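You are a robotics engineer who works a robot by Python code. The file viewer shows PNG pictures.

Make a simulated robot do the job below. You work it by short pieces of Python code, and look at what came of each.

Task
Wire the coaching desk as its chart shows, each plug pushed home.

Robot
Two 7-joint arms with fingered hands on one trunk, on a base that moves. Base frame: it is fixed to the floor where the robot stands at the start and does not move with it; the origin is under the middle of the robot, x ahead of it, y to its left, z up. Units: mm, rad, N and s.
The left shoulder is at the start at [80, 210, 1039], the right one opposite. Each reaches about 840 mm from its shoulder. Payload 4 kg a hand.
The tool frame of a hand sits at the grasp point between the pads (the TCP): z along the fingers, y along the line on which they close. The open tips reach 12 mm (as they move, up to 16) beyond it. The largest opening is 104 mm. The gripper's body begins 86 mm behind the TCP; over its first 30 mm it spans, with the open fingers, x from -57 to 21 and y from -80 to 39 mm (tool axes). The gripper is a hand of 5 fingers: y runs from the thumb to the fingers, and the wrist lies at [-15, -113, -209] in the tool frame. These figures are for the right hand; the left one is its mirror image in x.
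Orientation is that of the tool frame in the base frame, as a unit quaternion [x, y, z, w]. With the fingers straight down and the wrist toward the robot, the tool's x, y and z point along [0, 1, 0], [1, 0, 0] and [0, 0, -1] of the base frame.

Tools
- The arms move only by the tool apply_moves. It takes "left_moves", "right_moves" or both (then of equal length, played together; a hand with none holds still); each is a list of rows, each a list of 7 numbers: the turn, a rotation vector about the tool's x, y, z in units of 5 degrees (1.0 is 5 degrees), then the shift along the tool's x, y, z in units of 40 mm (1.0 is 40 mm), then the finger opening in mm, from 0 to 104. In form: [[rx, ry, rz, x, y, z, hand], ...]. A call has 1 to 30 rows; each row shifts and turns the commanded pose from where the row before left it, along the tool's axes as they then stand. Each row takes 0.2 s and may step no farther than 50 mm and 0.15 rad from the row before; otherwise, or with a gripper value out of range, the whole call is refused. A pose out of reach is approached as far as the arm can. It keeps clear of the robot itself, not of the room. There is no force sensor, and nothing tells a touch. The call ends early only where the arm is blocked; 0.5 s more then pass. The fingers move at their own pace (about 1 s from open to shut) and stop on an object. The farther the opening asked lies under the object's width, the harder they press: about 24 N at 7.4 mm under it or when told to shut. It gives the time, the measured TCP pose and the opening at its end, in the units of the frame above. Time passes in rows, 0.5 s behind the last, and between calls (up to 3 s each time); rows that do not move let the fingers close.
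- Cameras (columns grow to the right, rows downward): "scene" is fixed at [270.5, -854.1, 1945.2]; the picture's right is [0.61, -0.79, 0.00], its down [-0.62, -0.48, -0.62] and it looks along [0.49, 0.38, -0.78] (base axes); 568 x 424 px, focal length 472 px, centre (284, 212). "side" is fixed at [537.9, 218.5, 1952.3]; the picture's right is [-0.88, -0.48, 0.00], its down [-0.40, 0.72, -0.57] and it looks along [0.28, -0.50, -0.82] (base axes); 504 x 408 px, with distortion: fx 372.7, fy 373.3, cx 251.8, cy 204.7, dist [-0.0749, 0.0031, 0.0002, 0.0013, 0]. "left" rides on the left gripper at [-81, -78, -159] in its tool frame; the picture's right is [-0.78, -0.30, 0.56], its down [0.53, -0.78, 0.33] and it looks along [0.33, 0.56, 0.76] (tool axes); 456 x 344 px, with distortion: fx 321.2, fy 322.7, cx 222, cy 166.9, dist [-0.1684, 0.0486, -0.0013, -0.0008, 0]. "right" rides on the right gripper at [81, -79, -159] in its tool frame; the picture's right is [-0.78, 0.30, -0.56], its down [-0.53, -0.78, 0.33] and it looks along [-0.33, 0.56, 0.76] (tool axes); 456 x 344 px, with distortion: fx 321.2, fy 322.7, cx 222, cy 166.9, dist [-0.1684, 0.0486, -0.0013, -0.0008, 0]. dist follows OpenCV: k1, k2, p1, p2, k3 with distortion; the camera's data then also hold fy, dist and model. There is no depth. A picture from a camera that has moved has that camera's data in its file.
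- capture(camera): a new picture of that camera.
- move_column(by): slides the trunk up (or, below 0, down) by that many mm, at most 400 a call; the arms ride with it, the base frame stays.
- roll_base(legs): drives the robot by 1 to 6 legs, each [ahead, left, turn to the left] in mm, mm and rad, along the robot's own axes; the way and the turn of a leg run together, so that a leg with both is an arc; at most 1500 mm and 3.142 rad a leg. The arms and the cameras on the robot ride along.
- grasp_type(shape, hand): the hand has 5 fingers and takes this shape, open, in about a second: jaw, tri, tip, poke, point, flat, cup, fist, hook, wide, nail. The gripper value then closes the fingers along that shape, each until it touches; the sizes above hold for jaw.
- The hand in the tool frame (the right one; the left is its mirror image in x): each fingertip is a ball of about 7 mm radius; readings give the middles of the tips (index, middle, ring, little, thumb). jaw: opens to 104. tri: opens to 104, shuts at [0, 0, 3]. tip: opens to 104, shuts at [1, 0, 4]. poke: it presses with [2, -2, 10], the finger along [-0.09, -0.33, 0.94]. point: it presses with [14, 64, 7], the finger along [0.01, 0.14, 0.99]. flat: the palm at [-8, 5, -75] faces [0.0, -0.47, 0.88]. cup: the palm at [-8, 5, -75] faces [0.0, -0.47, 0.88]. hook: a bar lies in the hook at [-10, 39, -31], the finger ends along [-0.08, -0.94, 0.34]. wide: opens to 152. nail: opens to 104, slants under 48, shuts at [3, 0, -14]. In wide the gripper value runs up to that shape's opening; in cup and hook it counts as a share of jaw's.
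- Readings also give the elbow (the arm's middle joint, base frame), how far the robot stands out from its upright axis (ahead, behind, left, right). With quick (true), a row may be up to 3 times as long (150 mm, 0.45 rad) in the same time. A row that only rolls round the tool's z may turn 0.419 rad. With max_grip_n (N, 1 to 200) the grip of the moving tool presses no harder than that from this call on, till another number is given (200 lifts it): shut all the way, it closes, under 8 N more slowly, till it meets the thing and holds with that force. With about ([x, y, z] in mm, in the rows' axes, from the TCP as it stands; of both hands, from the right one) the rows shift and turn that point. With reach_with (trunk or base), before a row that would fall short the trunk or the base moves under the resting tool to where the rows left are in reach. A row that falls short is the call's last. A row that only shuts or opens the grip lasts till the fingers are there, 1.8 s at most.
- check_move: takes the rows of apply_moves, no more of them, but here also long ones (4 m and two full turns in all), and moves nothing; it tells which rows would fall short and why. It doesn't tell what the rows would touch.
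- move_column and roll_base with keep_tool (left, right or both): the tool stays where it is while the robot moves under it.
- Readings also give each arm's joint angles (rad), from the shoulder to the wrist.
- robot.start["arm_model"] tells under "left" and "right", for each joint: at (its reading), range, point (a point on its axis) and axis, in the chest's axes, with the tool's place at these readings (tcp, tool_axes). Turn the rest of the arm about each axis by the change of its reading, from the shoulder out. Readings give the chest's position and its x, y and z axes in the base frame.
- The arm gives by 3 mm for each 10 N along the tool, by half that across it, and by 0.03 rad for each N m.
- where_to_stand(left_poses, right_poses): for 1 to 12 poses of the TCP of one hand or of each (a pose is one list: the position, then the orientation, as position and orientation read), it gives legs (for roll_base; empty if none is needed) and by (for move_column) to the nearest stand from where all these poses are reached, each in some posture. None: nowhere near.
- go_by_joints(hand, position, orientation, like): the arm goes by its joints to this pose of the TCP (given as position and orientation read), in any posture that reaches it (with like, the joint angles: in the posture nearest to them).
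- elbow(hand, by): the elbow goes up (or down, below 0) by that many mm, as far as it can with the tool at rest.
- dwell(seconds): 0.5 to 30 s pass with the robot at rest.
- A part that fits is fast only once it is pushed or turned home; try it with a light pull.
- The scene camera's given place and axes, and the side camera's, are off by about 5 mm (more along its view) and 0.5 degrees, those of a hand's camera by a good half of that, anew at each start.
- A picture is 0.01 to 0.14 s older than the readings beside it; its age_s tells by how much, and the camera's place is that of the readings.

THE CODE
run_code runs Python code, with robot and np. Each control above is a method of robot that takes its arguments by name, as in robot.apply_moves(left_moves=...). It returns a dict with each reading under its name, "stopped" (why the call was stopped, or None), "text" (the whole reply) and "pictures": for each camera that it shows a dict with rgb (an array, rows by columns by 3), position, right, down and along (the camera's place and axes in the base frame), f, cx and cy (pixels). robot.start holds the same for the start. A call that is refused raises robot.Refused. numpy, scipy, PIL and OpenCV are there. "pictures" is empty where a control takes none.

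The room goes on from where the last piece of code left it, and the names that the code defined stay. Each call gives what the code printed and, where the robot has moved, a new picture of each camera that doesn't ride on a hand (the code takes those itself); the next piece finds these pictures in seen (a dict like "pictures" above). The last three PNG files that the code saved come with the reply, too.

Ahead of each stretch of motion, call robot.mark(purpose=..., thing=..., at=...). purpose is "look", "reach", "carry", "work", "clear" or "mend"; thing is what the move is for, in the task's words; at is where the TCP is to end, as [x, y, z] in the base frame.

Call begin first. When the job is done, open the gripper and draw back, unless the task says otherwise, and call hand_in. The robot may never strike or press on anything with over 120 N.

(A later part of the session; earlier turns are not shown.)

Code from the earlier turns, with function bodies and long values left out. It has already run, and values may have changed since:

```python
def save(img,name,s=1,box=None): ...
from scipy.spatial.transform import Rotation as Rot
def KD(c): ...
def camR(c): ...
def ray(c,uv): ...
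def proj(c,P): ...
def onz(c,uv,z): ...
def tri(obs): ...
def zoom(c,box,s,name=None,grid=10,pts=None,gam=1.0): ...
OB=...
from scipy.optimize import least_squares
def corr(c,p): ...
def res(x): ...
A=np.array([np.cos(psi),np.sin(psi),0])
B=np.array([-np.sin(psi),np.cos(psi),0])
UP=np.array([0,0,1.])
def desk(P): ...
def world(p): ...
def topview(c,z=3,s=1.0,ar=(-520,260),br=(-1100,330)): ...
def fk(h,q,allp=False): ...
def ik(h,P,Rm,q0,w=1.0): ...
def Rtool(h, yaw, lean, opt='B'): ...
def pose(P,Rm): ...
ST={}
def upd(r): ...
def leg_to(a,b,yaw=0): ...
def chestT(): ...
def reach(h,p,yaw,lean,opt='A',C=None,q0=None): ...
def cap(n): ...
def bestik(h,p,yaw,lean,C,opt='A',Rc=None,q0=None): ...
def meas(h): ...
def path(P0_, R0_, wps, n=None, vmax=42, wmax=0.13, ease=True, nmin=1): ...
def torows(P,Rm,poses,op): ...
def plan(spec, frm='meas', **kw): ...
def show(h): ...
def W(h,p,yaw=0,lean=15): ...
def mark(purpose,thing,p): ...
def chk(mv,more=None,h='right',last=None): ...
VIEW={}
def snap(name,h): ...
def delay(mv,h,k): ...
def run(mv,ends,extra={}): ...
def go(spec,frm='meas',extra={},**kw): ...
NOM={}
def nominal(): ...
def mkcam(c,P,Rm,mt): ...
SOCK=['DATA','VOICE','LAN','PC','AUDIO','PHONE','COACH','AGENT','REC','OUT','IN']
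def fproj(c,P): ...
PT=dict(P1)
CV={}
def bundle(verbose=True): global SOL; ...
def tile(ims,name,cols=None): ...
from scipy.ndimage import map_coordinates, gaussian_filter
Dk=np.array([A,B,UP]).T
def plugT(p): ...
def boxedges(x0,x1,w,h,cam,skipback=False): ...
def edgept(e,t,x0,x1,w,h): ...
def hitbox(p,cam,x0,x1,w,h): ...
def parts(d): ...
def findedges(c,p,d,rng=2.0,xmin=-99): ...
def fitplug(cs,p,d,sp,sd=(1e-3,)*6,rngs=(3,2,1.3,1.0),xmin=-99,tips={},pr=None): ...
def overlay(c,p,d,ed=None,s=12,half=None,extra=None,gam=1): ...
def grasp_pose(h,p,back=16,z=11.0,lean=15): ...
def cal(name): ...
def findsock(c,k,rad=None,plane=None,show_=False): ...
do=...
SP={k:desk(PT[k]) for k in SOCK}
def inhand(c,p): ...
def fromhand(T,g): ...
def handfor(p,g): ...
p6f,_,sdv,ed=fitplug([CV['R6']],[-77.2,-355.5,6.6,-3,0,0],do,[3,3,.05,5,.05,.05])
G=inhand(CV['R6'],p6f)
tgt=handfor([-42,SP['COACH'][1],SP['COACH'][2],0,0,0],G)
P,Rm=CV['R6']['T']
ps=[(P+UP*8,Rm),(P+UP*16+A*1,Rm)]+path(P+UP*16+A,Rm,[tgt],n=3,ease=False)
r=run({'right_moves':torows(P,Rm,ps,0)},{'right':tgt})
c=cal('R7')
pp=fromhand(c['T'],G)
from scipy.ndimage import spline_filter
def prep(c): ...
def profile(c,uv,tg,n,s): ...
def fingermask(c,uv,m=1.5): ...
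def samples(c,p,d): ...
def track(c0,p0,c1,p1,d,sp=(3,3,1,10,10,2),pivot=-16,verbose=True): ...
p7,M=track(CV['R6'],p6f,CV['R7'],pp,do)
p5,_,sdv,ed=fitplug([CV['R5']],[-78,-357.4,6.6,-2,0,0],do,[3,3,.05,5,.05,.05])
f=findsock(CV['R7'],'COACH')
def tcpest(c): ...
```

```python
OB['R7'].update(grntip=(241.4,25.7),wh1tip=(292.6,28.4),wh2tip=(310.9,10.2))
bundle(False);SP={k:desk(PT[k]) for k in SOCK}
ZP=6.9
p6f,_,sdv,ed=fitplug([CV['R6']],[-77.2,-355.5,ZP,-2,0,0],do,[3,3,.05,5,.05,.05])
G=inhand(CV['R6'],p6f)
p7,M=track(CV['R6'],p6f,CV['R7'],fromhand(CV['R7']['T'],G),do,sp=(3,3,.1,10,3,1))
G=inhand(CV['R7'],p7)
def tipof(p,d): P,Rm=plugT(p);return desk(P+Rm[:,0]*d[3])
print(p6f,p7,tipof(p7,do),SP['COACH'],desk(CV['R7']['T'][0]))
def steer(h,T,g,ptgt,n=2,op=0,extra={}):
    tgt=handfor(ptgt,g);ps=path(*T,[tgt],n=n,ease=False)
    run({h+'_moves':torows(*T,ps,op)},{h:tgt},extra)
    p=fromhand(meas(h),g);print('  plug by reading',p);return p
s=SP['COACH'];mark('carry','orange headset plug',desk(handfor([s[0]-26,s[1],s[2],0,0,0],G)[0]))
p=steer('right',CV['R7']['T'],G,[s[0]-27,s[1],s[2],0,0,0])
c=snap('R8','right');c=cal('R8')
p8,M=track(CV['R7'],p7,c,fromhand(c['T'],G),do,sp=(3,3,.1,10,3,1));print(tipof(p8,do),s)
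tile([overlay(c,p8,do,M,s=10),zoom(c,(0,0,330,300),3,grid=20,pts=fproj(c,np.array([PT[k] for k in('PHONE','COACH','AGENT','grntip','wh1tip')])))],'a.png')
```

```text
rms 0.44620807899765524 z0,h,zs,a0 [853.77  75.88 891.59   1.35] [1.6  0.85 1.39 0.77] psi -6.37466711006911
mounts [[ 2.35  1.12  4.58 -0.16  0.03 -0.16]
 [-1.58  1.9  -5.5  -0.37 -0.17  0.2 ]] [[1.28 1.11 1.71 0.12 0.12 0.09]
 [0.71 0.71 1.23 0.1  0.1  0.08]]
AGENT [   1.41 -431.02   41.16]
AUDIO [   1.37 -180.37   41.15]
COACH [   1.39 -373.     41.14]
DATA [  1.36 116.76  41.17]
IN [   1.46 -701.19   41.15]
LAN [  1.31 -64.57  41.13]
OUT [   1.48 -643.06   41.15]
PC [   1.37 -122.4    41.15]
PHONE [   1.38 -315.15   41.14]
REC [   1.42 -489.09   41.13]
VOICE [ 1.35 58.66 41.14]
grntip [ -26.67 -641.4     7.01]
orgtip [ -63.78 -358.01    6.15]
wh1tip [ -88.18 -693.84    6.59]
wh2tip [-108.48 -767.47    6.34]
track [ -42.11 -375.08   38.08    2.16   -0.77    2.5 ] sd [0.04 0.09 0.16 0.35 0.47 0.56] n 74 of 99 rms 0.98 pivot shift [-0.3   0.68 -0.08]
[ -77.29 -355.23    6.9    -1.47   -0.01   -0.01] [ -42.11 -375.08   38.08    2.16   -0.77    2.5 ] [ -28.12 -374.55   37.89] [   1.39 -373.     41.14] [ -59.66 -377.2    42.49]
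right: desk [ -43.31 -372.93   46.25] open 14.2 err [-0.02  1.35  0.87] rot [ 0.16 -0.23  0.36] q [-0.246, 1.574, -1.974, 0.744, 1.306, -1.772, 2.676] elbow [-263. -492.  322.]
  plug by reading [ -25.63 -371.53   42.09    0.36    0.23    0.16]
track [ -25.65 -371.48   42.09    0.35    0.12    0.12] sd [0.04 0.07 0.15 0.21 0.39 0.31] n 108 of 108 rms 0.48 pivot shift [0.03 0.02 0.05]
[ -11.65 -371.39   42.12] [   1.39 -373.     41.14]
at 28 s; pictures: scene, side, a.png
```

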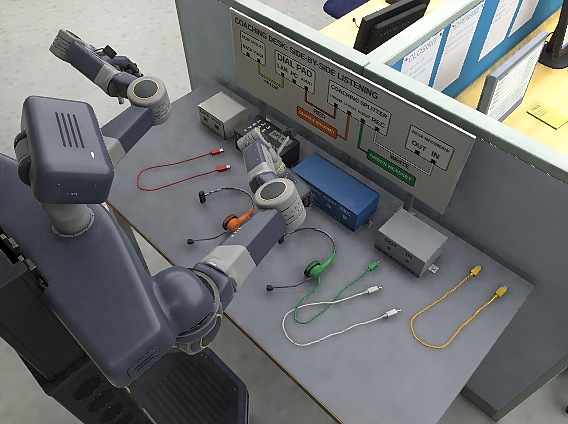

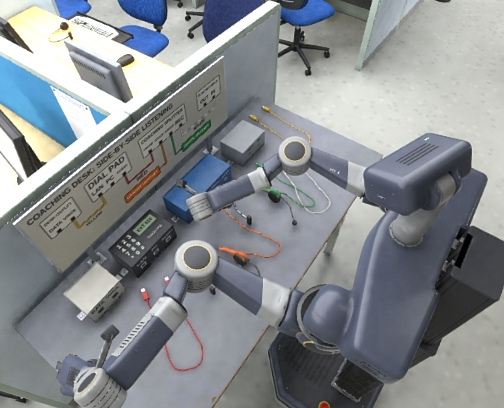

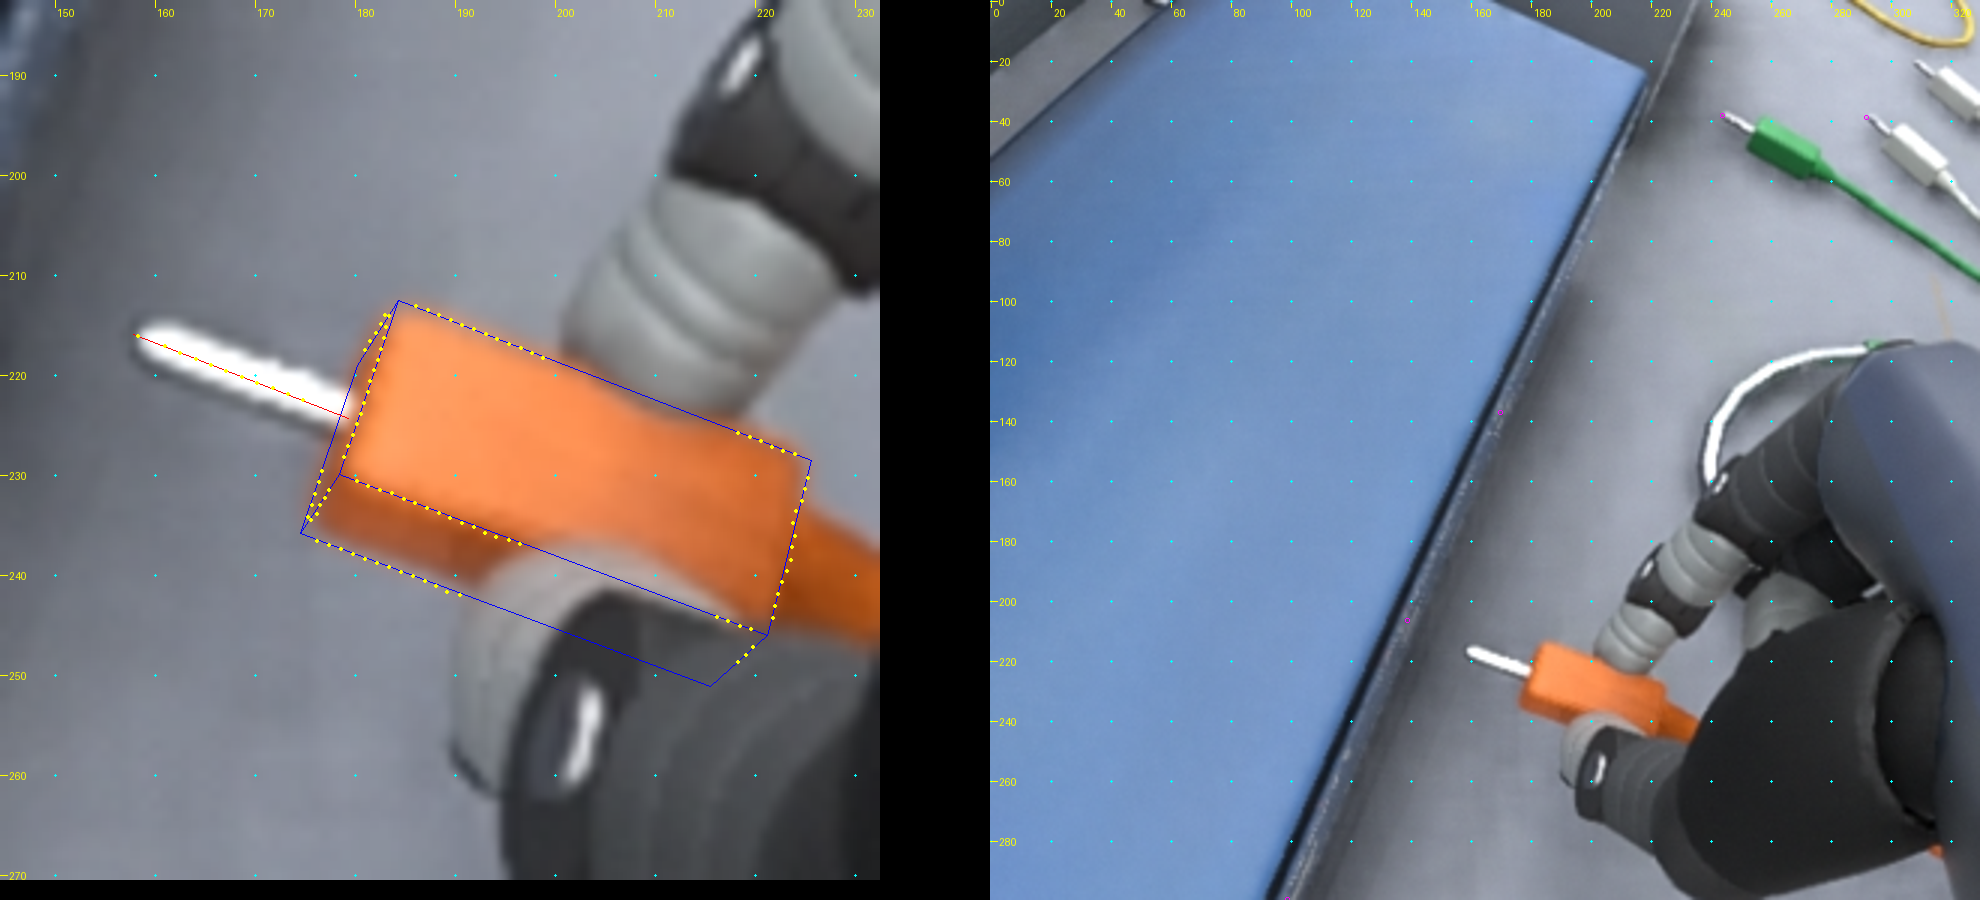

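```python
G=inhand(CV['R8'],p8)
mark('carry','orange headset plug',desk(handfor([s[0]-17,s[1],s[2],0,0,0],G)[0]))
p=steer('right',CV['R8']['T'],G,[s[0]-17,s[1],s[2],0,0,0],n=1)
c=snap('R9','right');c=cal('R9')
p9,M=track(CV['R7'],p7,c,fromhand(c['T'],G),do,sp=(3,3,.1,10,3,1));print(tipof(p9,do),s)
tile([overlay(c,p9,do,M,s=10),zoom(c,(100,0,340,250),4,grid=20,pts=fproj(c,np.array([PT[k] for k in('PHONE','COACH','AGENT','grntip','wh1tip')])))],'a.png')
```

```text
right: desk [ -30.64 -375.54   45.25] open 14.6 err [ 2.68 -1.24 -0.08] rot [-0.01  0.18 -0.24] q [-0.271, 1.559, -1.974, 0.66, 1.295, -1.761, 2.627] elbow [-264. -485.  318.]
  plug by reading [ -12.94 -374.31   41.01   -0.24   -0.18   -0.01]
track [ -12.74 -375.17   41.22   -2.55    0.33   -0.16] sd [0.04 0.08 0.16 0.26 0.47 0.35] n 101 of 108 rms 0.92 pivot shift [ 0.38 -0.25  0.04]
[   1.25 -375.8    41.3 ] [   1.39 -373.     41.14]
at 29 s; pictures: scene, side, a.png
```

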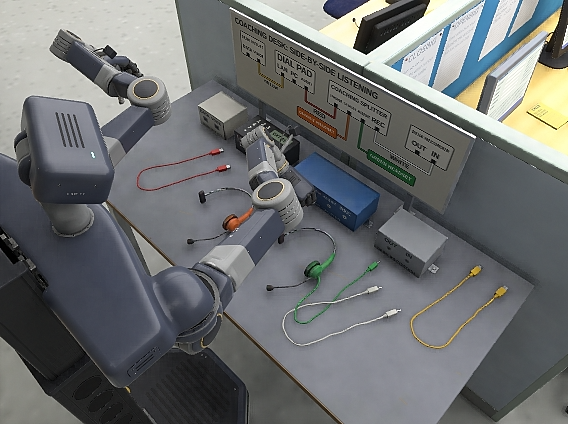

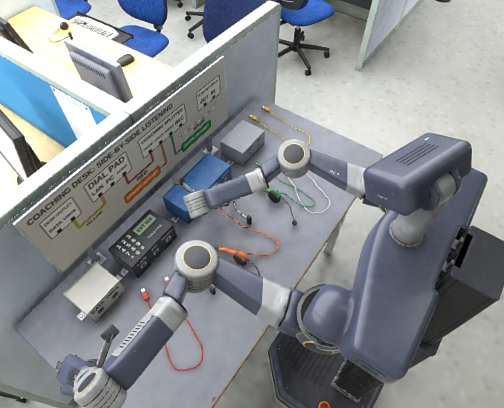

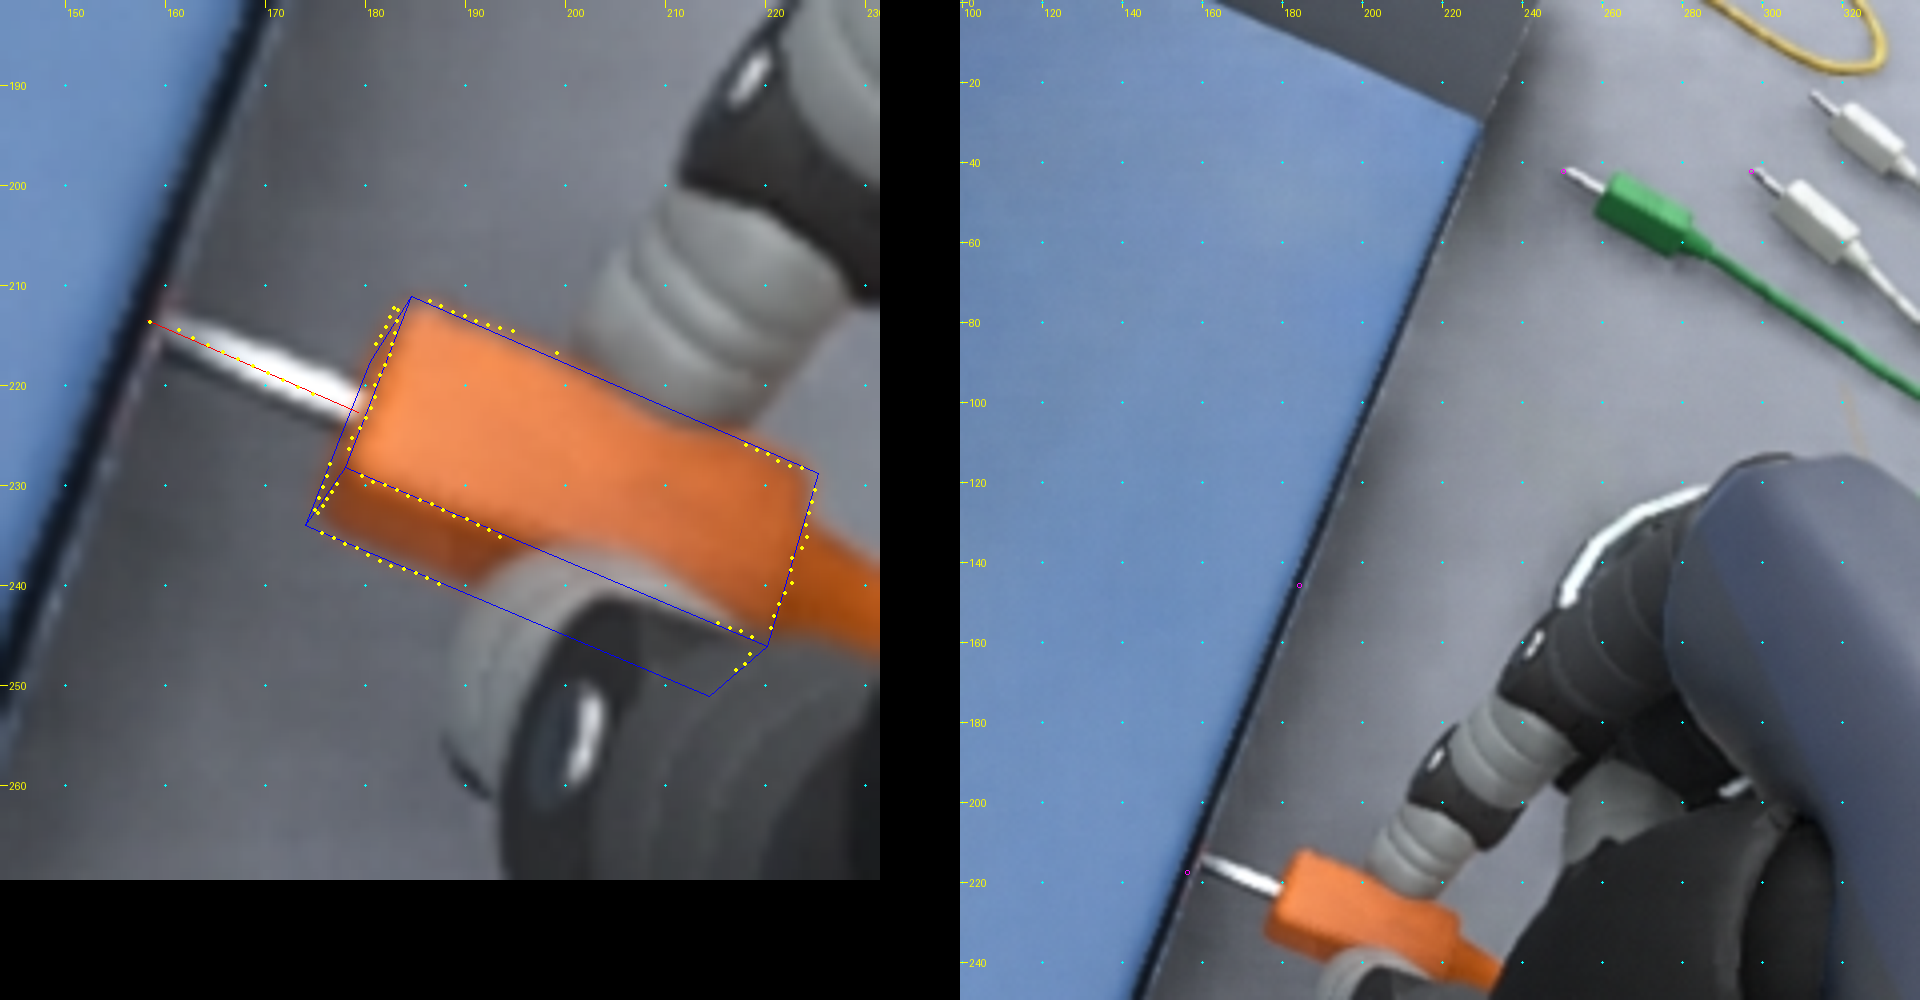

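```python
print(r['text'][-700:])
c2=cap('right');print(c2['position'],VIEW['R9']['position'],np.abs(c2['rgb'].astype(int)-VIEW['R9']['rgb']).mean())
r=upd(robot.dwell(seconds=0.5));show('right');print(ST['chest position'],ST['right_fingertips'])
c=snap('R10','right');c=cal('R10')
p10,M=track(CV['R7'],p7,c,fromhand(c['T'],G),do,sp=(3,3,.1,10,3,1));print(tipof(p10,do),s)
tile([zoom(CV['R9'],(130,180,240,270),8),zoom(c,(130,180,240,270),8,pts=fproj(c,np.array([PT[k] for k in('COACH',)])))],'a.png')
```

```text
5.8, -26.7, 1217.1]
right_position: [981.2, -367.9, 892.4]
right_orientation: [0.99, -0.062, 0.13, 0.008]
right_opening: 14.2
right_shape: tip
right_fingertips: [[1.0, 10.8, 1.8], [-8.0, -1.9, -60.6], [-25.4, -3.9, -65.7], [-37.0, -4.7, -71.3], [-1.6, -12.8, 1.9]]
right_joint angles: [-0.161, 1.587, -1.93, 0.908, 1.297, -1.766, 2.726]
right_elbow: [763.8, -486.2, 1178.3]
right joints allow a turn about the tool's z of: [0.524, -2.443]
trunk travel left (down, up): [-542.0, 298.0]
robot x, y, heading: [411.5, -270.5, -0.108]
stands out: [591.0, 270.0, 647.0, 282.0]
chest position: [411.3, -265.9, 1167.0]
chest axes: [[0.9939, -0.1103, -0.0032], [0.1103, 0.9939, -0.0014], [0.0034, 0.001, 1.0]]
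[1057.4 -290.3 1067.9] [1057.4 -290.3 1067.9] 7.403706395348837
right: desk [ -30.63 -375.63   45.25] open 14.6 err [ 2.69 -1.34 -0.08] rot [0.07 0.07 0.01] q [-0.269, 1.559, -1.974, 0.66, 1.293, -1.759, 2.625] elbow [-263. -487.  318.]
[411.1, -266.7, 1166.5] [[1.0, 10.8, 1.8], [-8.1, -1.6, -59.4], [-25.4, -3.9, -65.7], [-37.0, -4.7, -71.3], [0.4, -12.3, 2.4]]
track [ -12.64 -375.03   41.43   -1.76    1.03    0.48] sd [0.04 0.08 0.16 0.25 0.46 0.35] n 104 of 108 rms 0.92 pivot shift [ 0.32 -0.24  0.09]
[   1.36 -375.46   41.68] [   1.39 -373.     41.14]
at 29 s; pictures: scene, side, a.png
```

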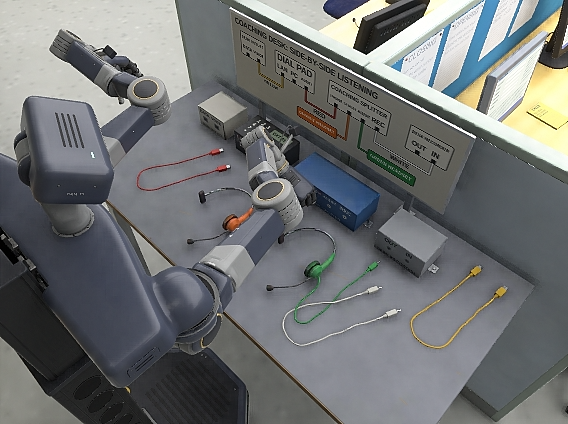

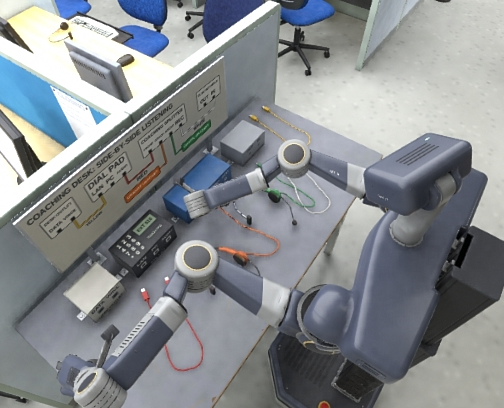

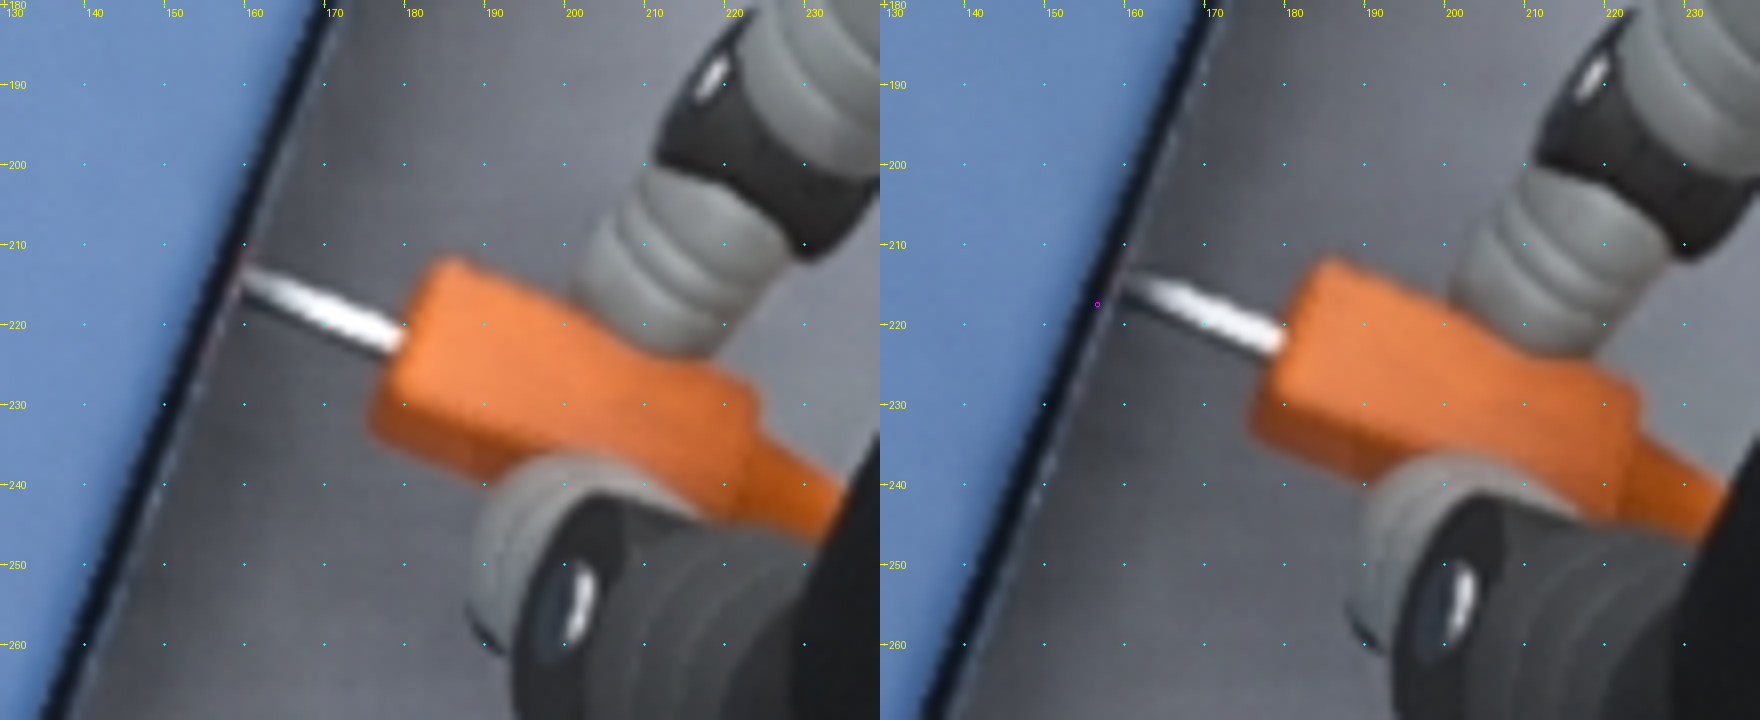

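```python
LOG=[]
def nudge(h,da=0,db=0,dz=0,n=2,op=0,extra={}):
    P,Rm=meas(h);d=da*A+db*B+dz*UP
    ps=[(P+d*(i+1)/n,Rm) for i in range(n)]
    r=run({h+'_moves':torows(P,Rm,ps,op)},{h:(P+d,Rm)},extra)
    print('  moved',(meas(h)[0]-P)@Dk,'asked',[da,db,dz]);return r
mark('carry','orange headset plug',desk(meas('right')[0])+[-1,2,0])
r=nudge('right',-1,2.0,0)
c=snap('R11','right');c=cal('R11')
p11,M=track(CV['R7'],p7,c,fromhand(c['T'],G),do,sp=(3,3,.1,10,1,1));print(tipof(p11,do),s,c['tips'][[0,4]])
tile([zoom(c,(130,180,240,270),8,pts=fproj(c,np.array([PT[k] for k in('COACH',)])))],'a.png')
```

```text
right: desk [ -32.74 -373.86   46.05] open 14.6 err [-1.11 -0.22  0.8 ] rot [-0.11 -0.12 -0.01] q [-0.272, 1.559, -1.97, 0.667, 1.293, -1.765, 2.632] elbow [-265. -486.  320.]
  moved [-2.11  1.78  0.8 ] asked [-1, 2.0, 0]
track [ -14.49 -373.28   41.99   -2.1     0.71   -0.14] sd [0.05 0.08 0.16 0.24 0.43 0.36] n 104 of 108 rms 0.99 pivot shift [ 0.5  -0.26 -0.01]
[  -0.5  -373.8    42.17] [   1.39 -373.     41.14] [[  1.   10.8   1.8]
 [  0.4 -12.3   2.4]]
at 30 s; pictures: scene, side, a.png
```

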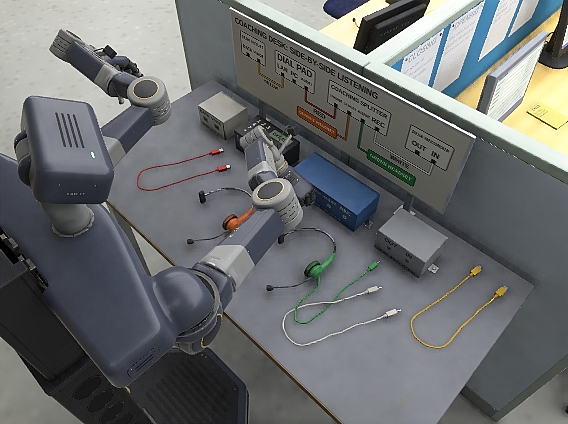

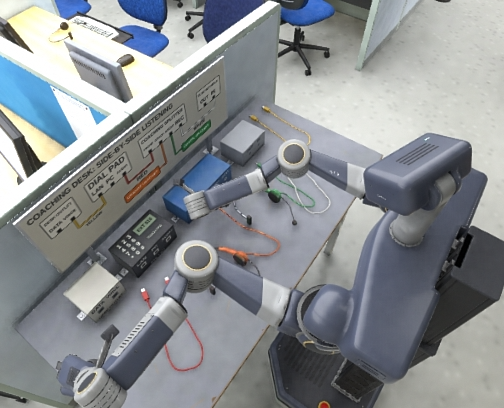

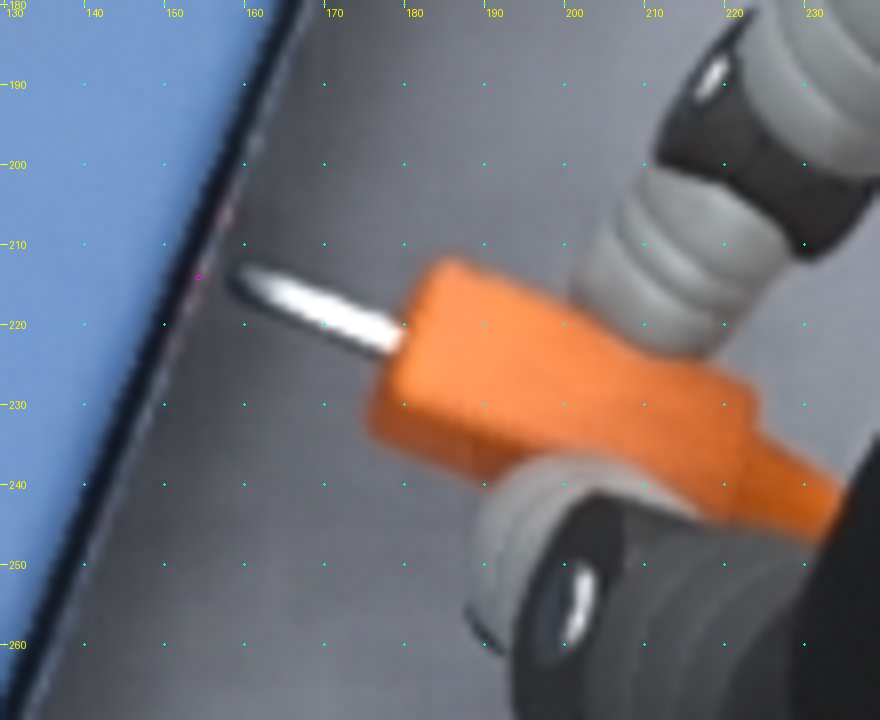

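```python
mark('work','orange headset plug into COACH',desk(meas('right')[0])+[6,0,0])
r=nudge('right',6,0.7,-0.8,n=3)
c=snap('R12','right');c=cal('R12')
p12,M=track(CV['R7'],p7,c,fromhand(c['T'],inhand(CV['R11'],p11)),do,sp=(3,3,.1,10,3,1));print(tipof(p12,do),s,c['tips'][[0,4]])
tile([zoom(c,(130,180,240,270),8,pts=fproj(c,np.array([PT[k] for k in('COACH',)])))],'a.png')
```

```text
right: desk [ -29.51 -372.19   45.15] open 14.6 err [-2.77  0.97 -0.1 ] rot [0.11 0.12 0.01] q [-0.284, 1.553, -1.97, 0.63, 1.29, -1.758, 2.611] elbow [-268. -485.  317.]
  moved [ 3.23  1.67 -0.9 ] asked [6, 0.7, -0.8]
track [ -11.59 -371.47   41.37   -1.42    1.54    0.29] sd [0.04 0.08 0.16 0.23 0.42 0.35] n 96 of 108 rms 0.79 pivot shift [-0.22  0.02  0.03]
[   2.4  -371.81   41.74] [   1.39 -373.     41.14] [[  1.   10.8   1.8]
 [  0.4 -12.3   2.4]]
at 31 s; pictures: scene, side, a.png
```

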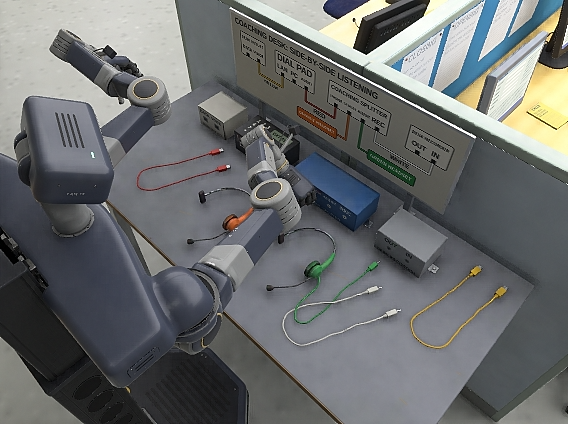

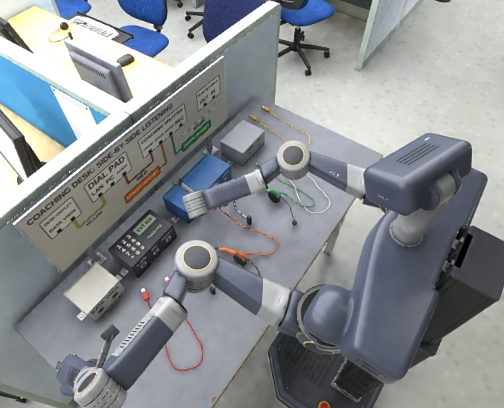

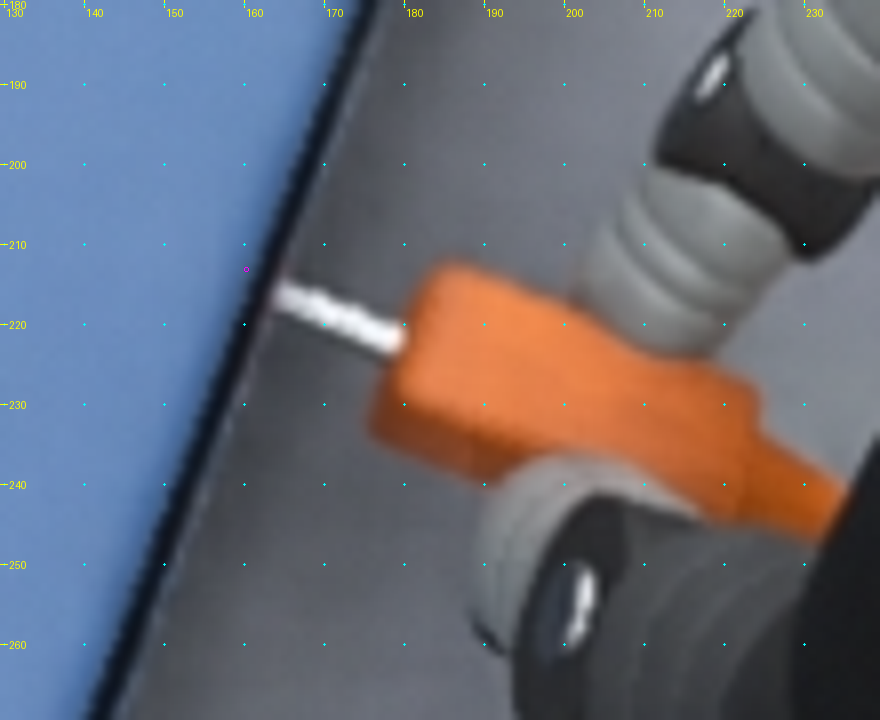

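```python
mark('work','orange headset plug into COACH',desk(meas('right')[0])+[4,0,0])
r=nudge('right',4,-0.7,0,n=2)
c=snap('R13','right');c=cal('R13')
p13,M=track(CV['R7'],p7,c,fromhand(c['T'],inhand(CV['R12'],p12)),do,sp=(3,3,.1,10,3,1));print(tipof(p13,do),s,c['tips'][[0,4]])
tile([zoom(c,(130,180,240,270),8,pts=fproj(c,np.array([PT[k] for k in('COACH',)])))],'a.png')
```

```text
right: desk [ -26.13 -374.53   44.15] open 14.4 err [-0.62 -1.64 -1.  ] rot [-0.11 -0.   -0.02] q [-0.293, 1.546, -1.97, 0.599, 1.286, -1.754, 2.59] elbow [-266. -481.  319.]
  moved [ 3.38 -2.34 -1.  ] asked [4, -0.7, 0]
track [  -8.44 -373.6    39.9     1.81   -0.33    0.32] sd [0.04 0.08 0.16 0.25 0.44 0.37] n 75 of 108 rms 0.78 pivot shift [-0.46 -0.81 -0.01]
[   5.55 -373.16   39.82] [   1.39 -373.     41.14] [[  9.    9.5   3.2]
 [  1.1 -11.    1.5]]
at 32 s; pictures: scene, side, a.png
```

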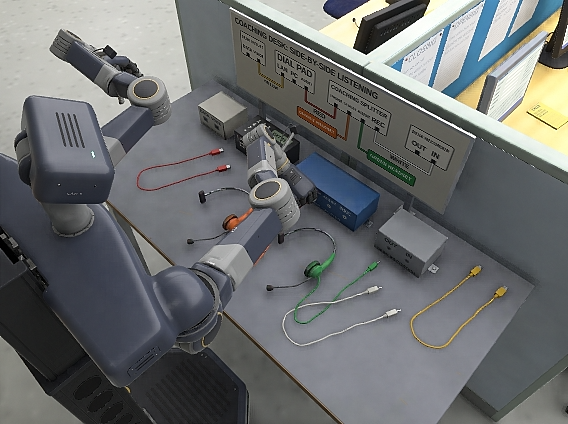

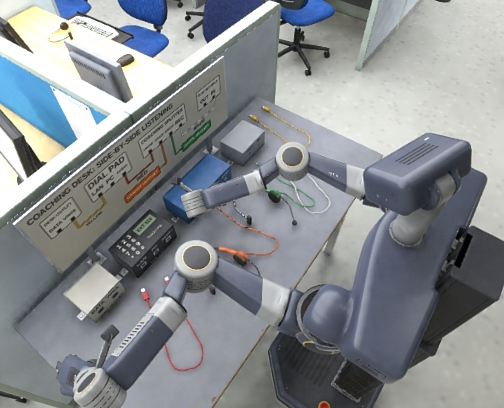

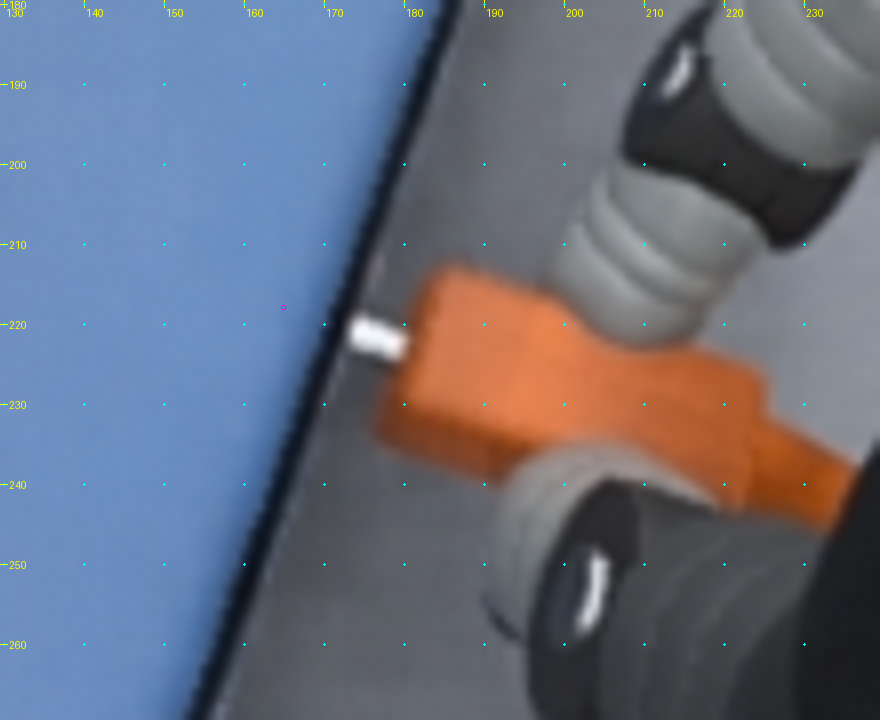

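```python
mark('work','orange headset plug into COACH',desk(meas('right')[0])+[11,0.7,0.5])
r=nudge('right',12,0.7,0.5,n=4)
c=snap('R14','right');c=cal('R14')
p14,M=track(CV['R7'],p7,c,fromhand(c['T'],inhand(CV['R13'],p13)),do,sp=(3,3,.1,10,3,1));print(tipof(p14,do),s,c['tips'][[0,4]])
tile([zoom(c,(130,170,260,280),8,pts=fproj(c,np.array([PT[k] for k in('COACH',)]))),overlay(c,p14,do,M,s=10)],'a.png')
```

```text
right: desk [ -17.47 -373.66   46.35] open 12.1 err [-3.34  0.17  1.7 ] rot [-0.13  0.58 -0.03] q [-0.332, 1.529, -1.967, 0.496, 1.279, -1.74, 2.527] elbow [-276. -472.  310.]
  moved [8.66 0.87 2.2 ] asked [12, 0.7, 0.5]
track [  -2.71 -373.69   41.88   -2.74   -1.07    0.5 ] sd [0.06 0.1  0.17 0.34 0.5  0.47] n 59 of 108 rms 1.0 pivot shift [-2.69  0.38  0.04]
[  11.27 -374.36   41.62] [   1.39 -373.     41.14] [[  1.7  10.8   3.4]
 [ -1.4 -11.    1.3]]
at 33 s; pictures: scene, side
```

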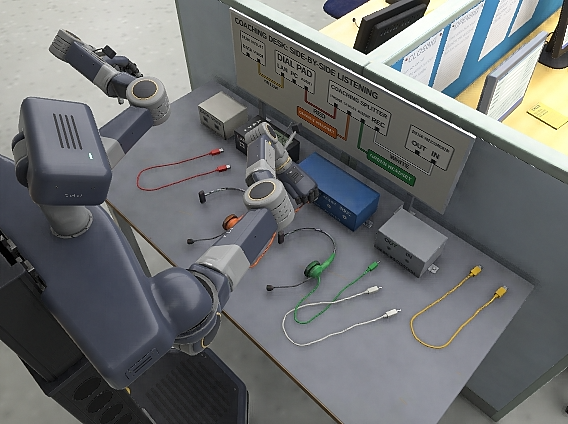

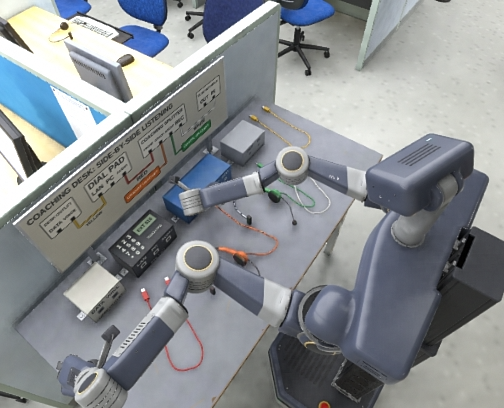

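View /workdir/runs/start0/a.png

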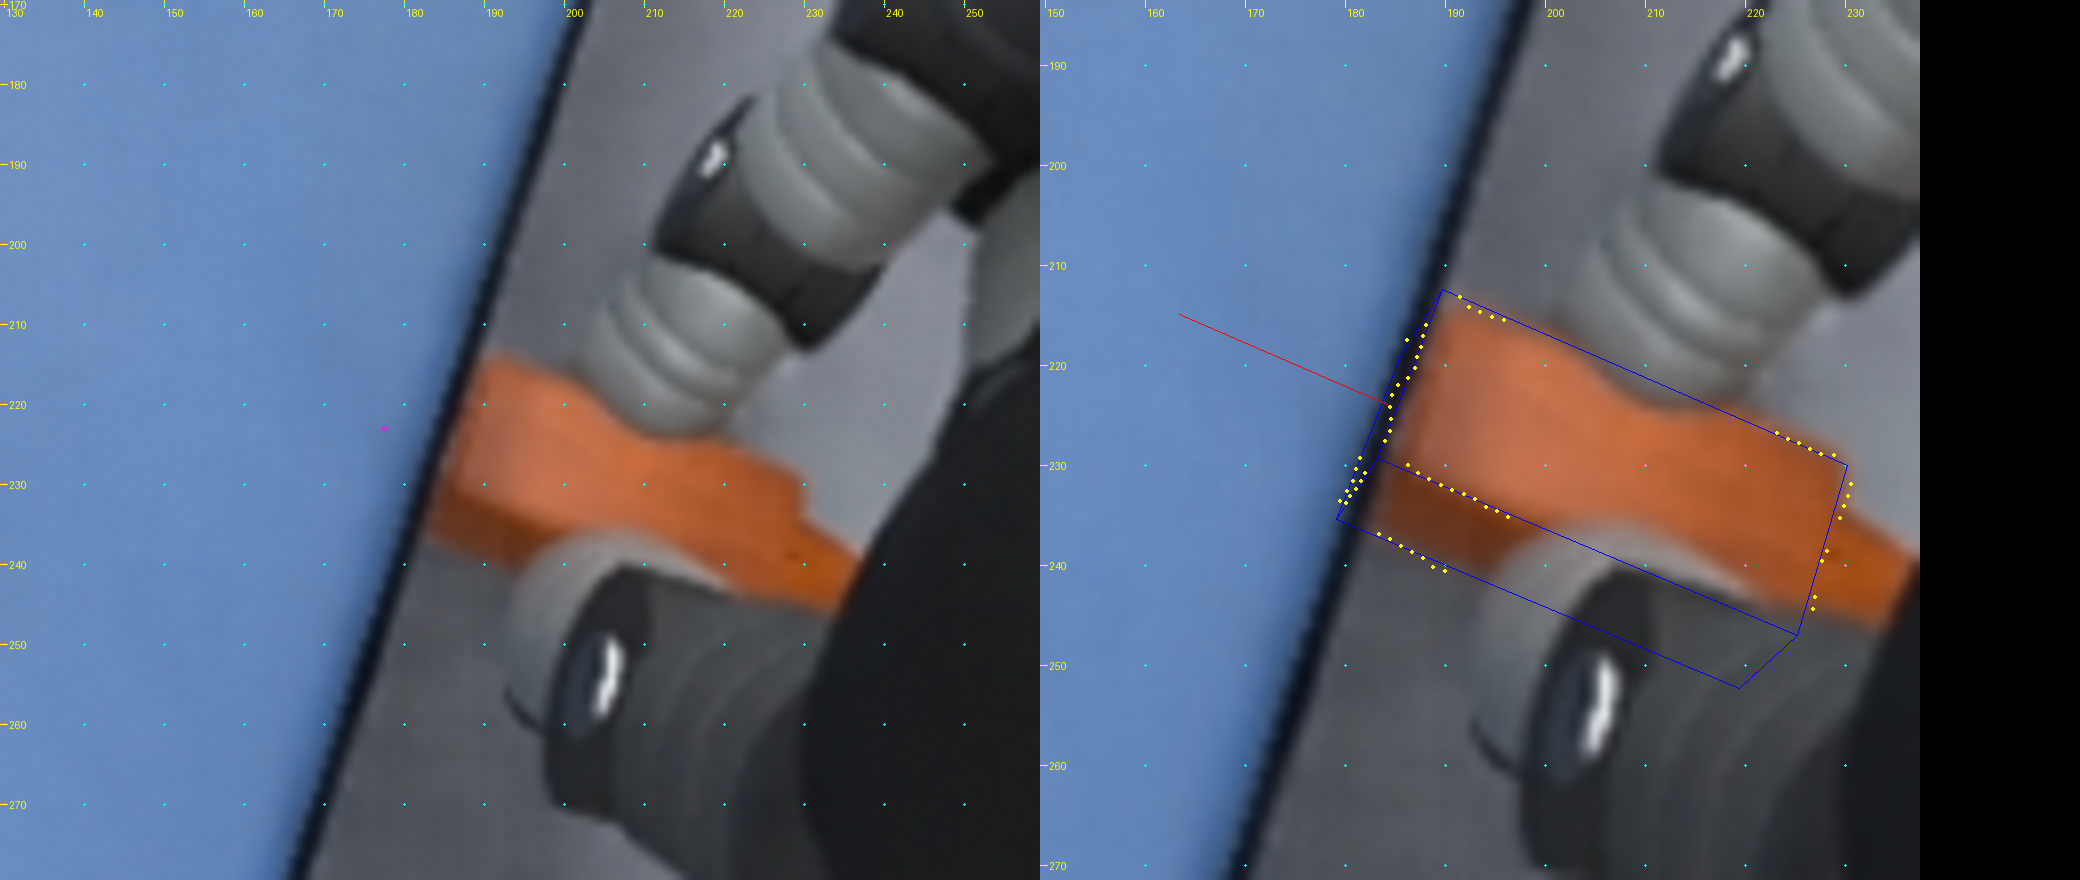

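```python
mark('work','orange headset plug into COACH',desk(meas('right')[0])+[4,0,0])
r=nudge('right',4,0,-0.5,n=2)
c=snap('R15','right');c=cal('R15')
p15,M=track(CV['R7'],p7,c,fromhand(c['T'],inhand(CV['R14'],p14)),do,sp=(3,3,.1,10,3,1));print(tipof(p15,do),s,c['tips'][[0,4]])
tile([zoom(c,(150,180,260,280),8),overlay(c,p15,do,M,s=9)],'p15.png')
```

```text
right: desk [ -14.02 -372.97   44.65] open 11.7 err [-0.56  0.69 -1.2 ] rot [ 0.02 -0.   -0.11] q [-0.349, 1.52, -1.967, 0.452, 1.276, -1.733, 2.503] elbow [-271. -464.  308.]
  moved [ 3.44  0.69 -1.7 ] asked [4, 0, -0.5]
track [   0.21 -372.74   41.08   -1.35    1.69    1.6 ] sd [0.07 0.24 0.55 0.91 1.96 0.52] n 32 of 108 rms 0.98 pivot shift [-0.52 -0.17  0.03]
[  14.2  -373.07   41.49] [   1.39 -373.     41.14] [[  1.7  10.8   3.4]
 [ -1.4 -11.    1.3]]
at 34 s; pictures: scene, side, p15.png
```

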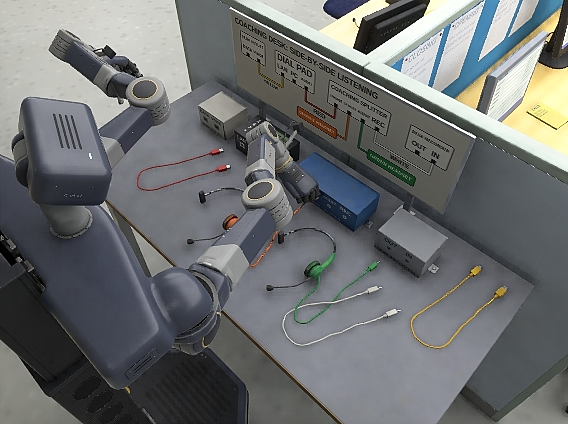

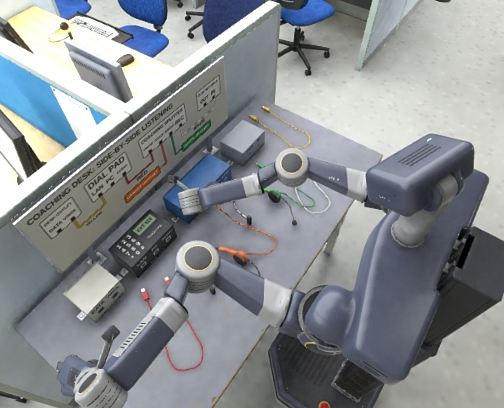

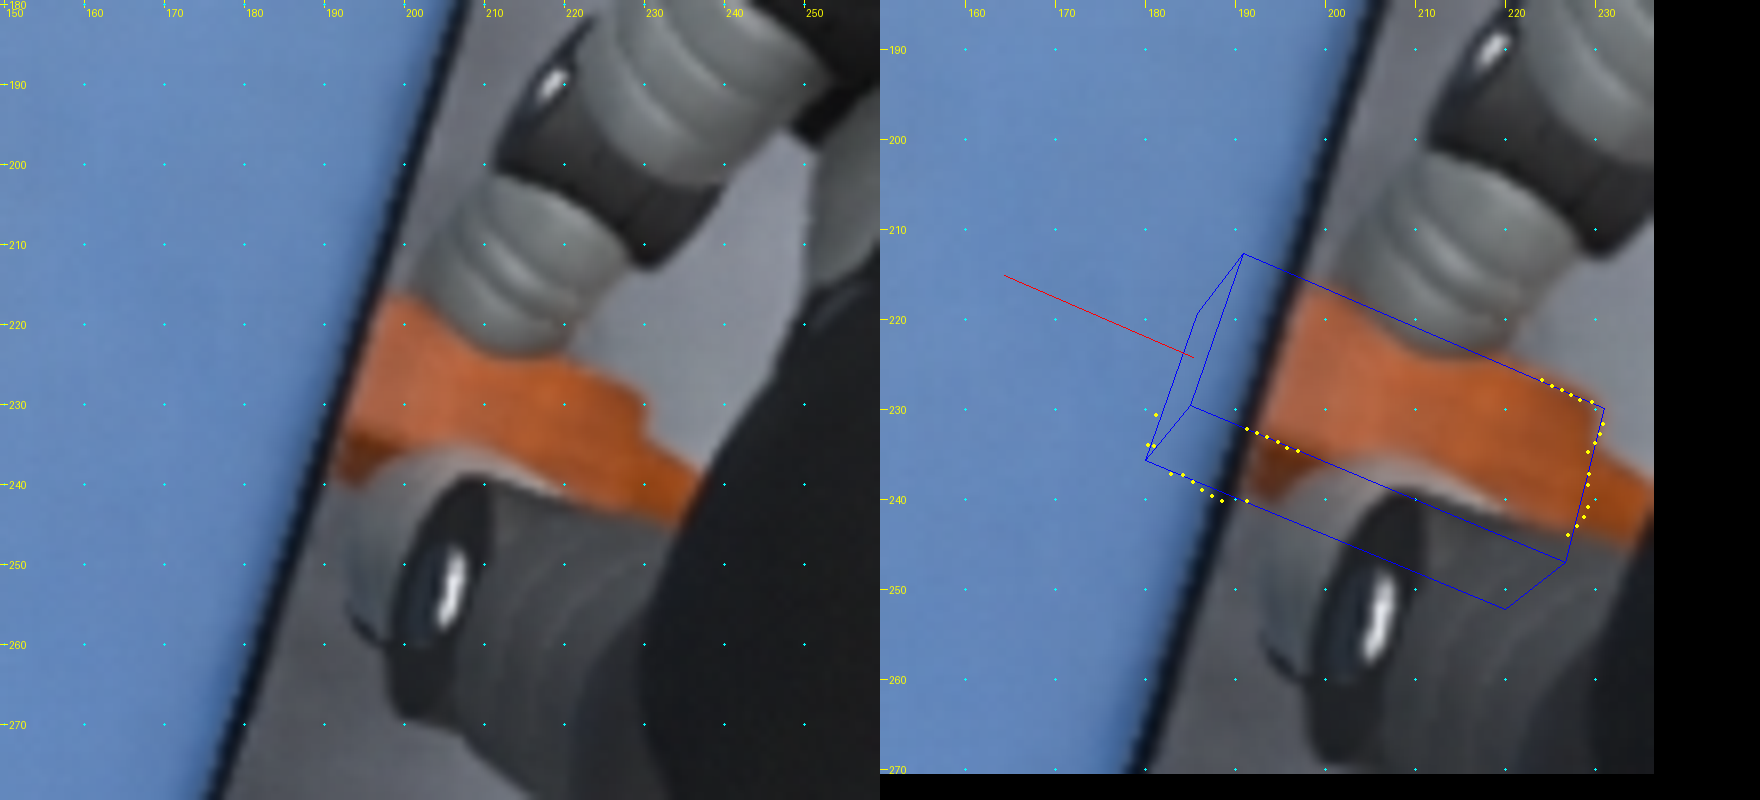

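```python
mark('work','orange headset plug into COACH',desk(meas('right')[0])+[2,0,0])
r=nudge('right',3.5,0,0,n=2)
c=snap('R16','right');c=cal('R16')
p16,M=track(CV['R15'],p15,c,fromhand(c['T'],inhand(CV['R15'],p15)),do,sp=(3,3,.1,10,1,1));print(tipof(p16,do),s,c['tips'][[0,4]])
tile([zoom(c,(150,180,260,280),8),overlay(c,p16,do,M,s=9)],'p16.png')
```

```text
right: desk [ -10.15 -371.63   45.65] open 11.2 err [0.38 1.34 1.  ] rot [-0.09  0.11 -0.25] q [-0.363, 1.515, -1.965, 0.414, 1.274, -1.73, 2.482] elbow [-274. -459.  304.]
  moved [3.88 1.34 1.  ] asked [3.5, 0, 0]
track [   1.47 -371.9    42.36   -0.56    3.12    0.95] sd [0.07 0.11 0.19 0.33 0.55 0.55] n 57 of 100 rms 1.16 pivot shift [-2.5  -0.51 -0.03]
[  15.45 -372.04   43.12] [   1.39 -373.     41.14] [[  1.7  10.8   3.4]
 [ -5.7 -10.3   0.7]]
at 35 s; pictures: scene, side, p16.png
```

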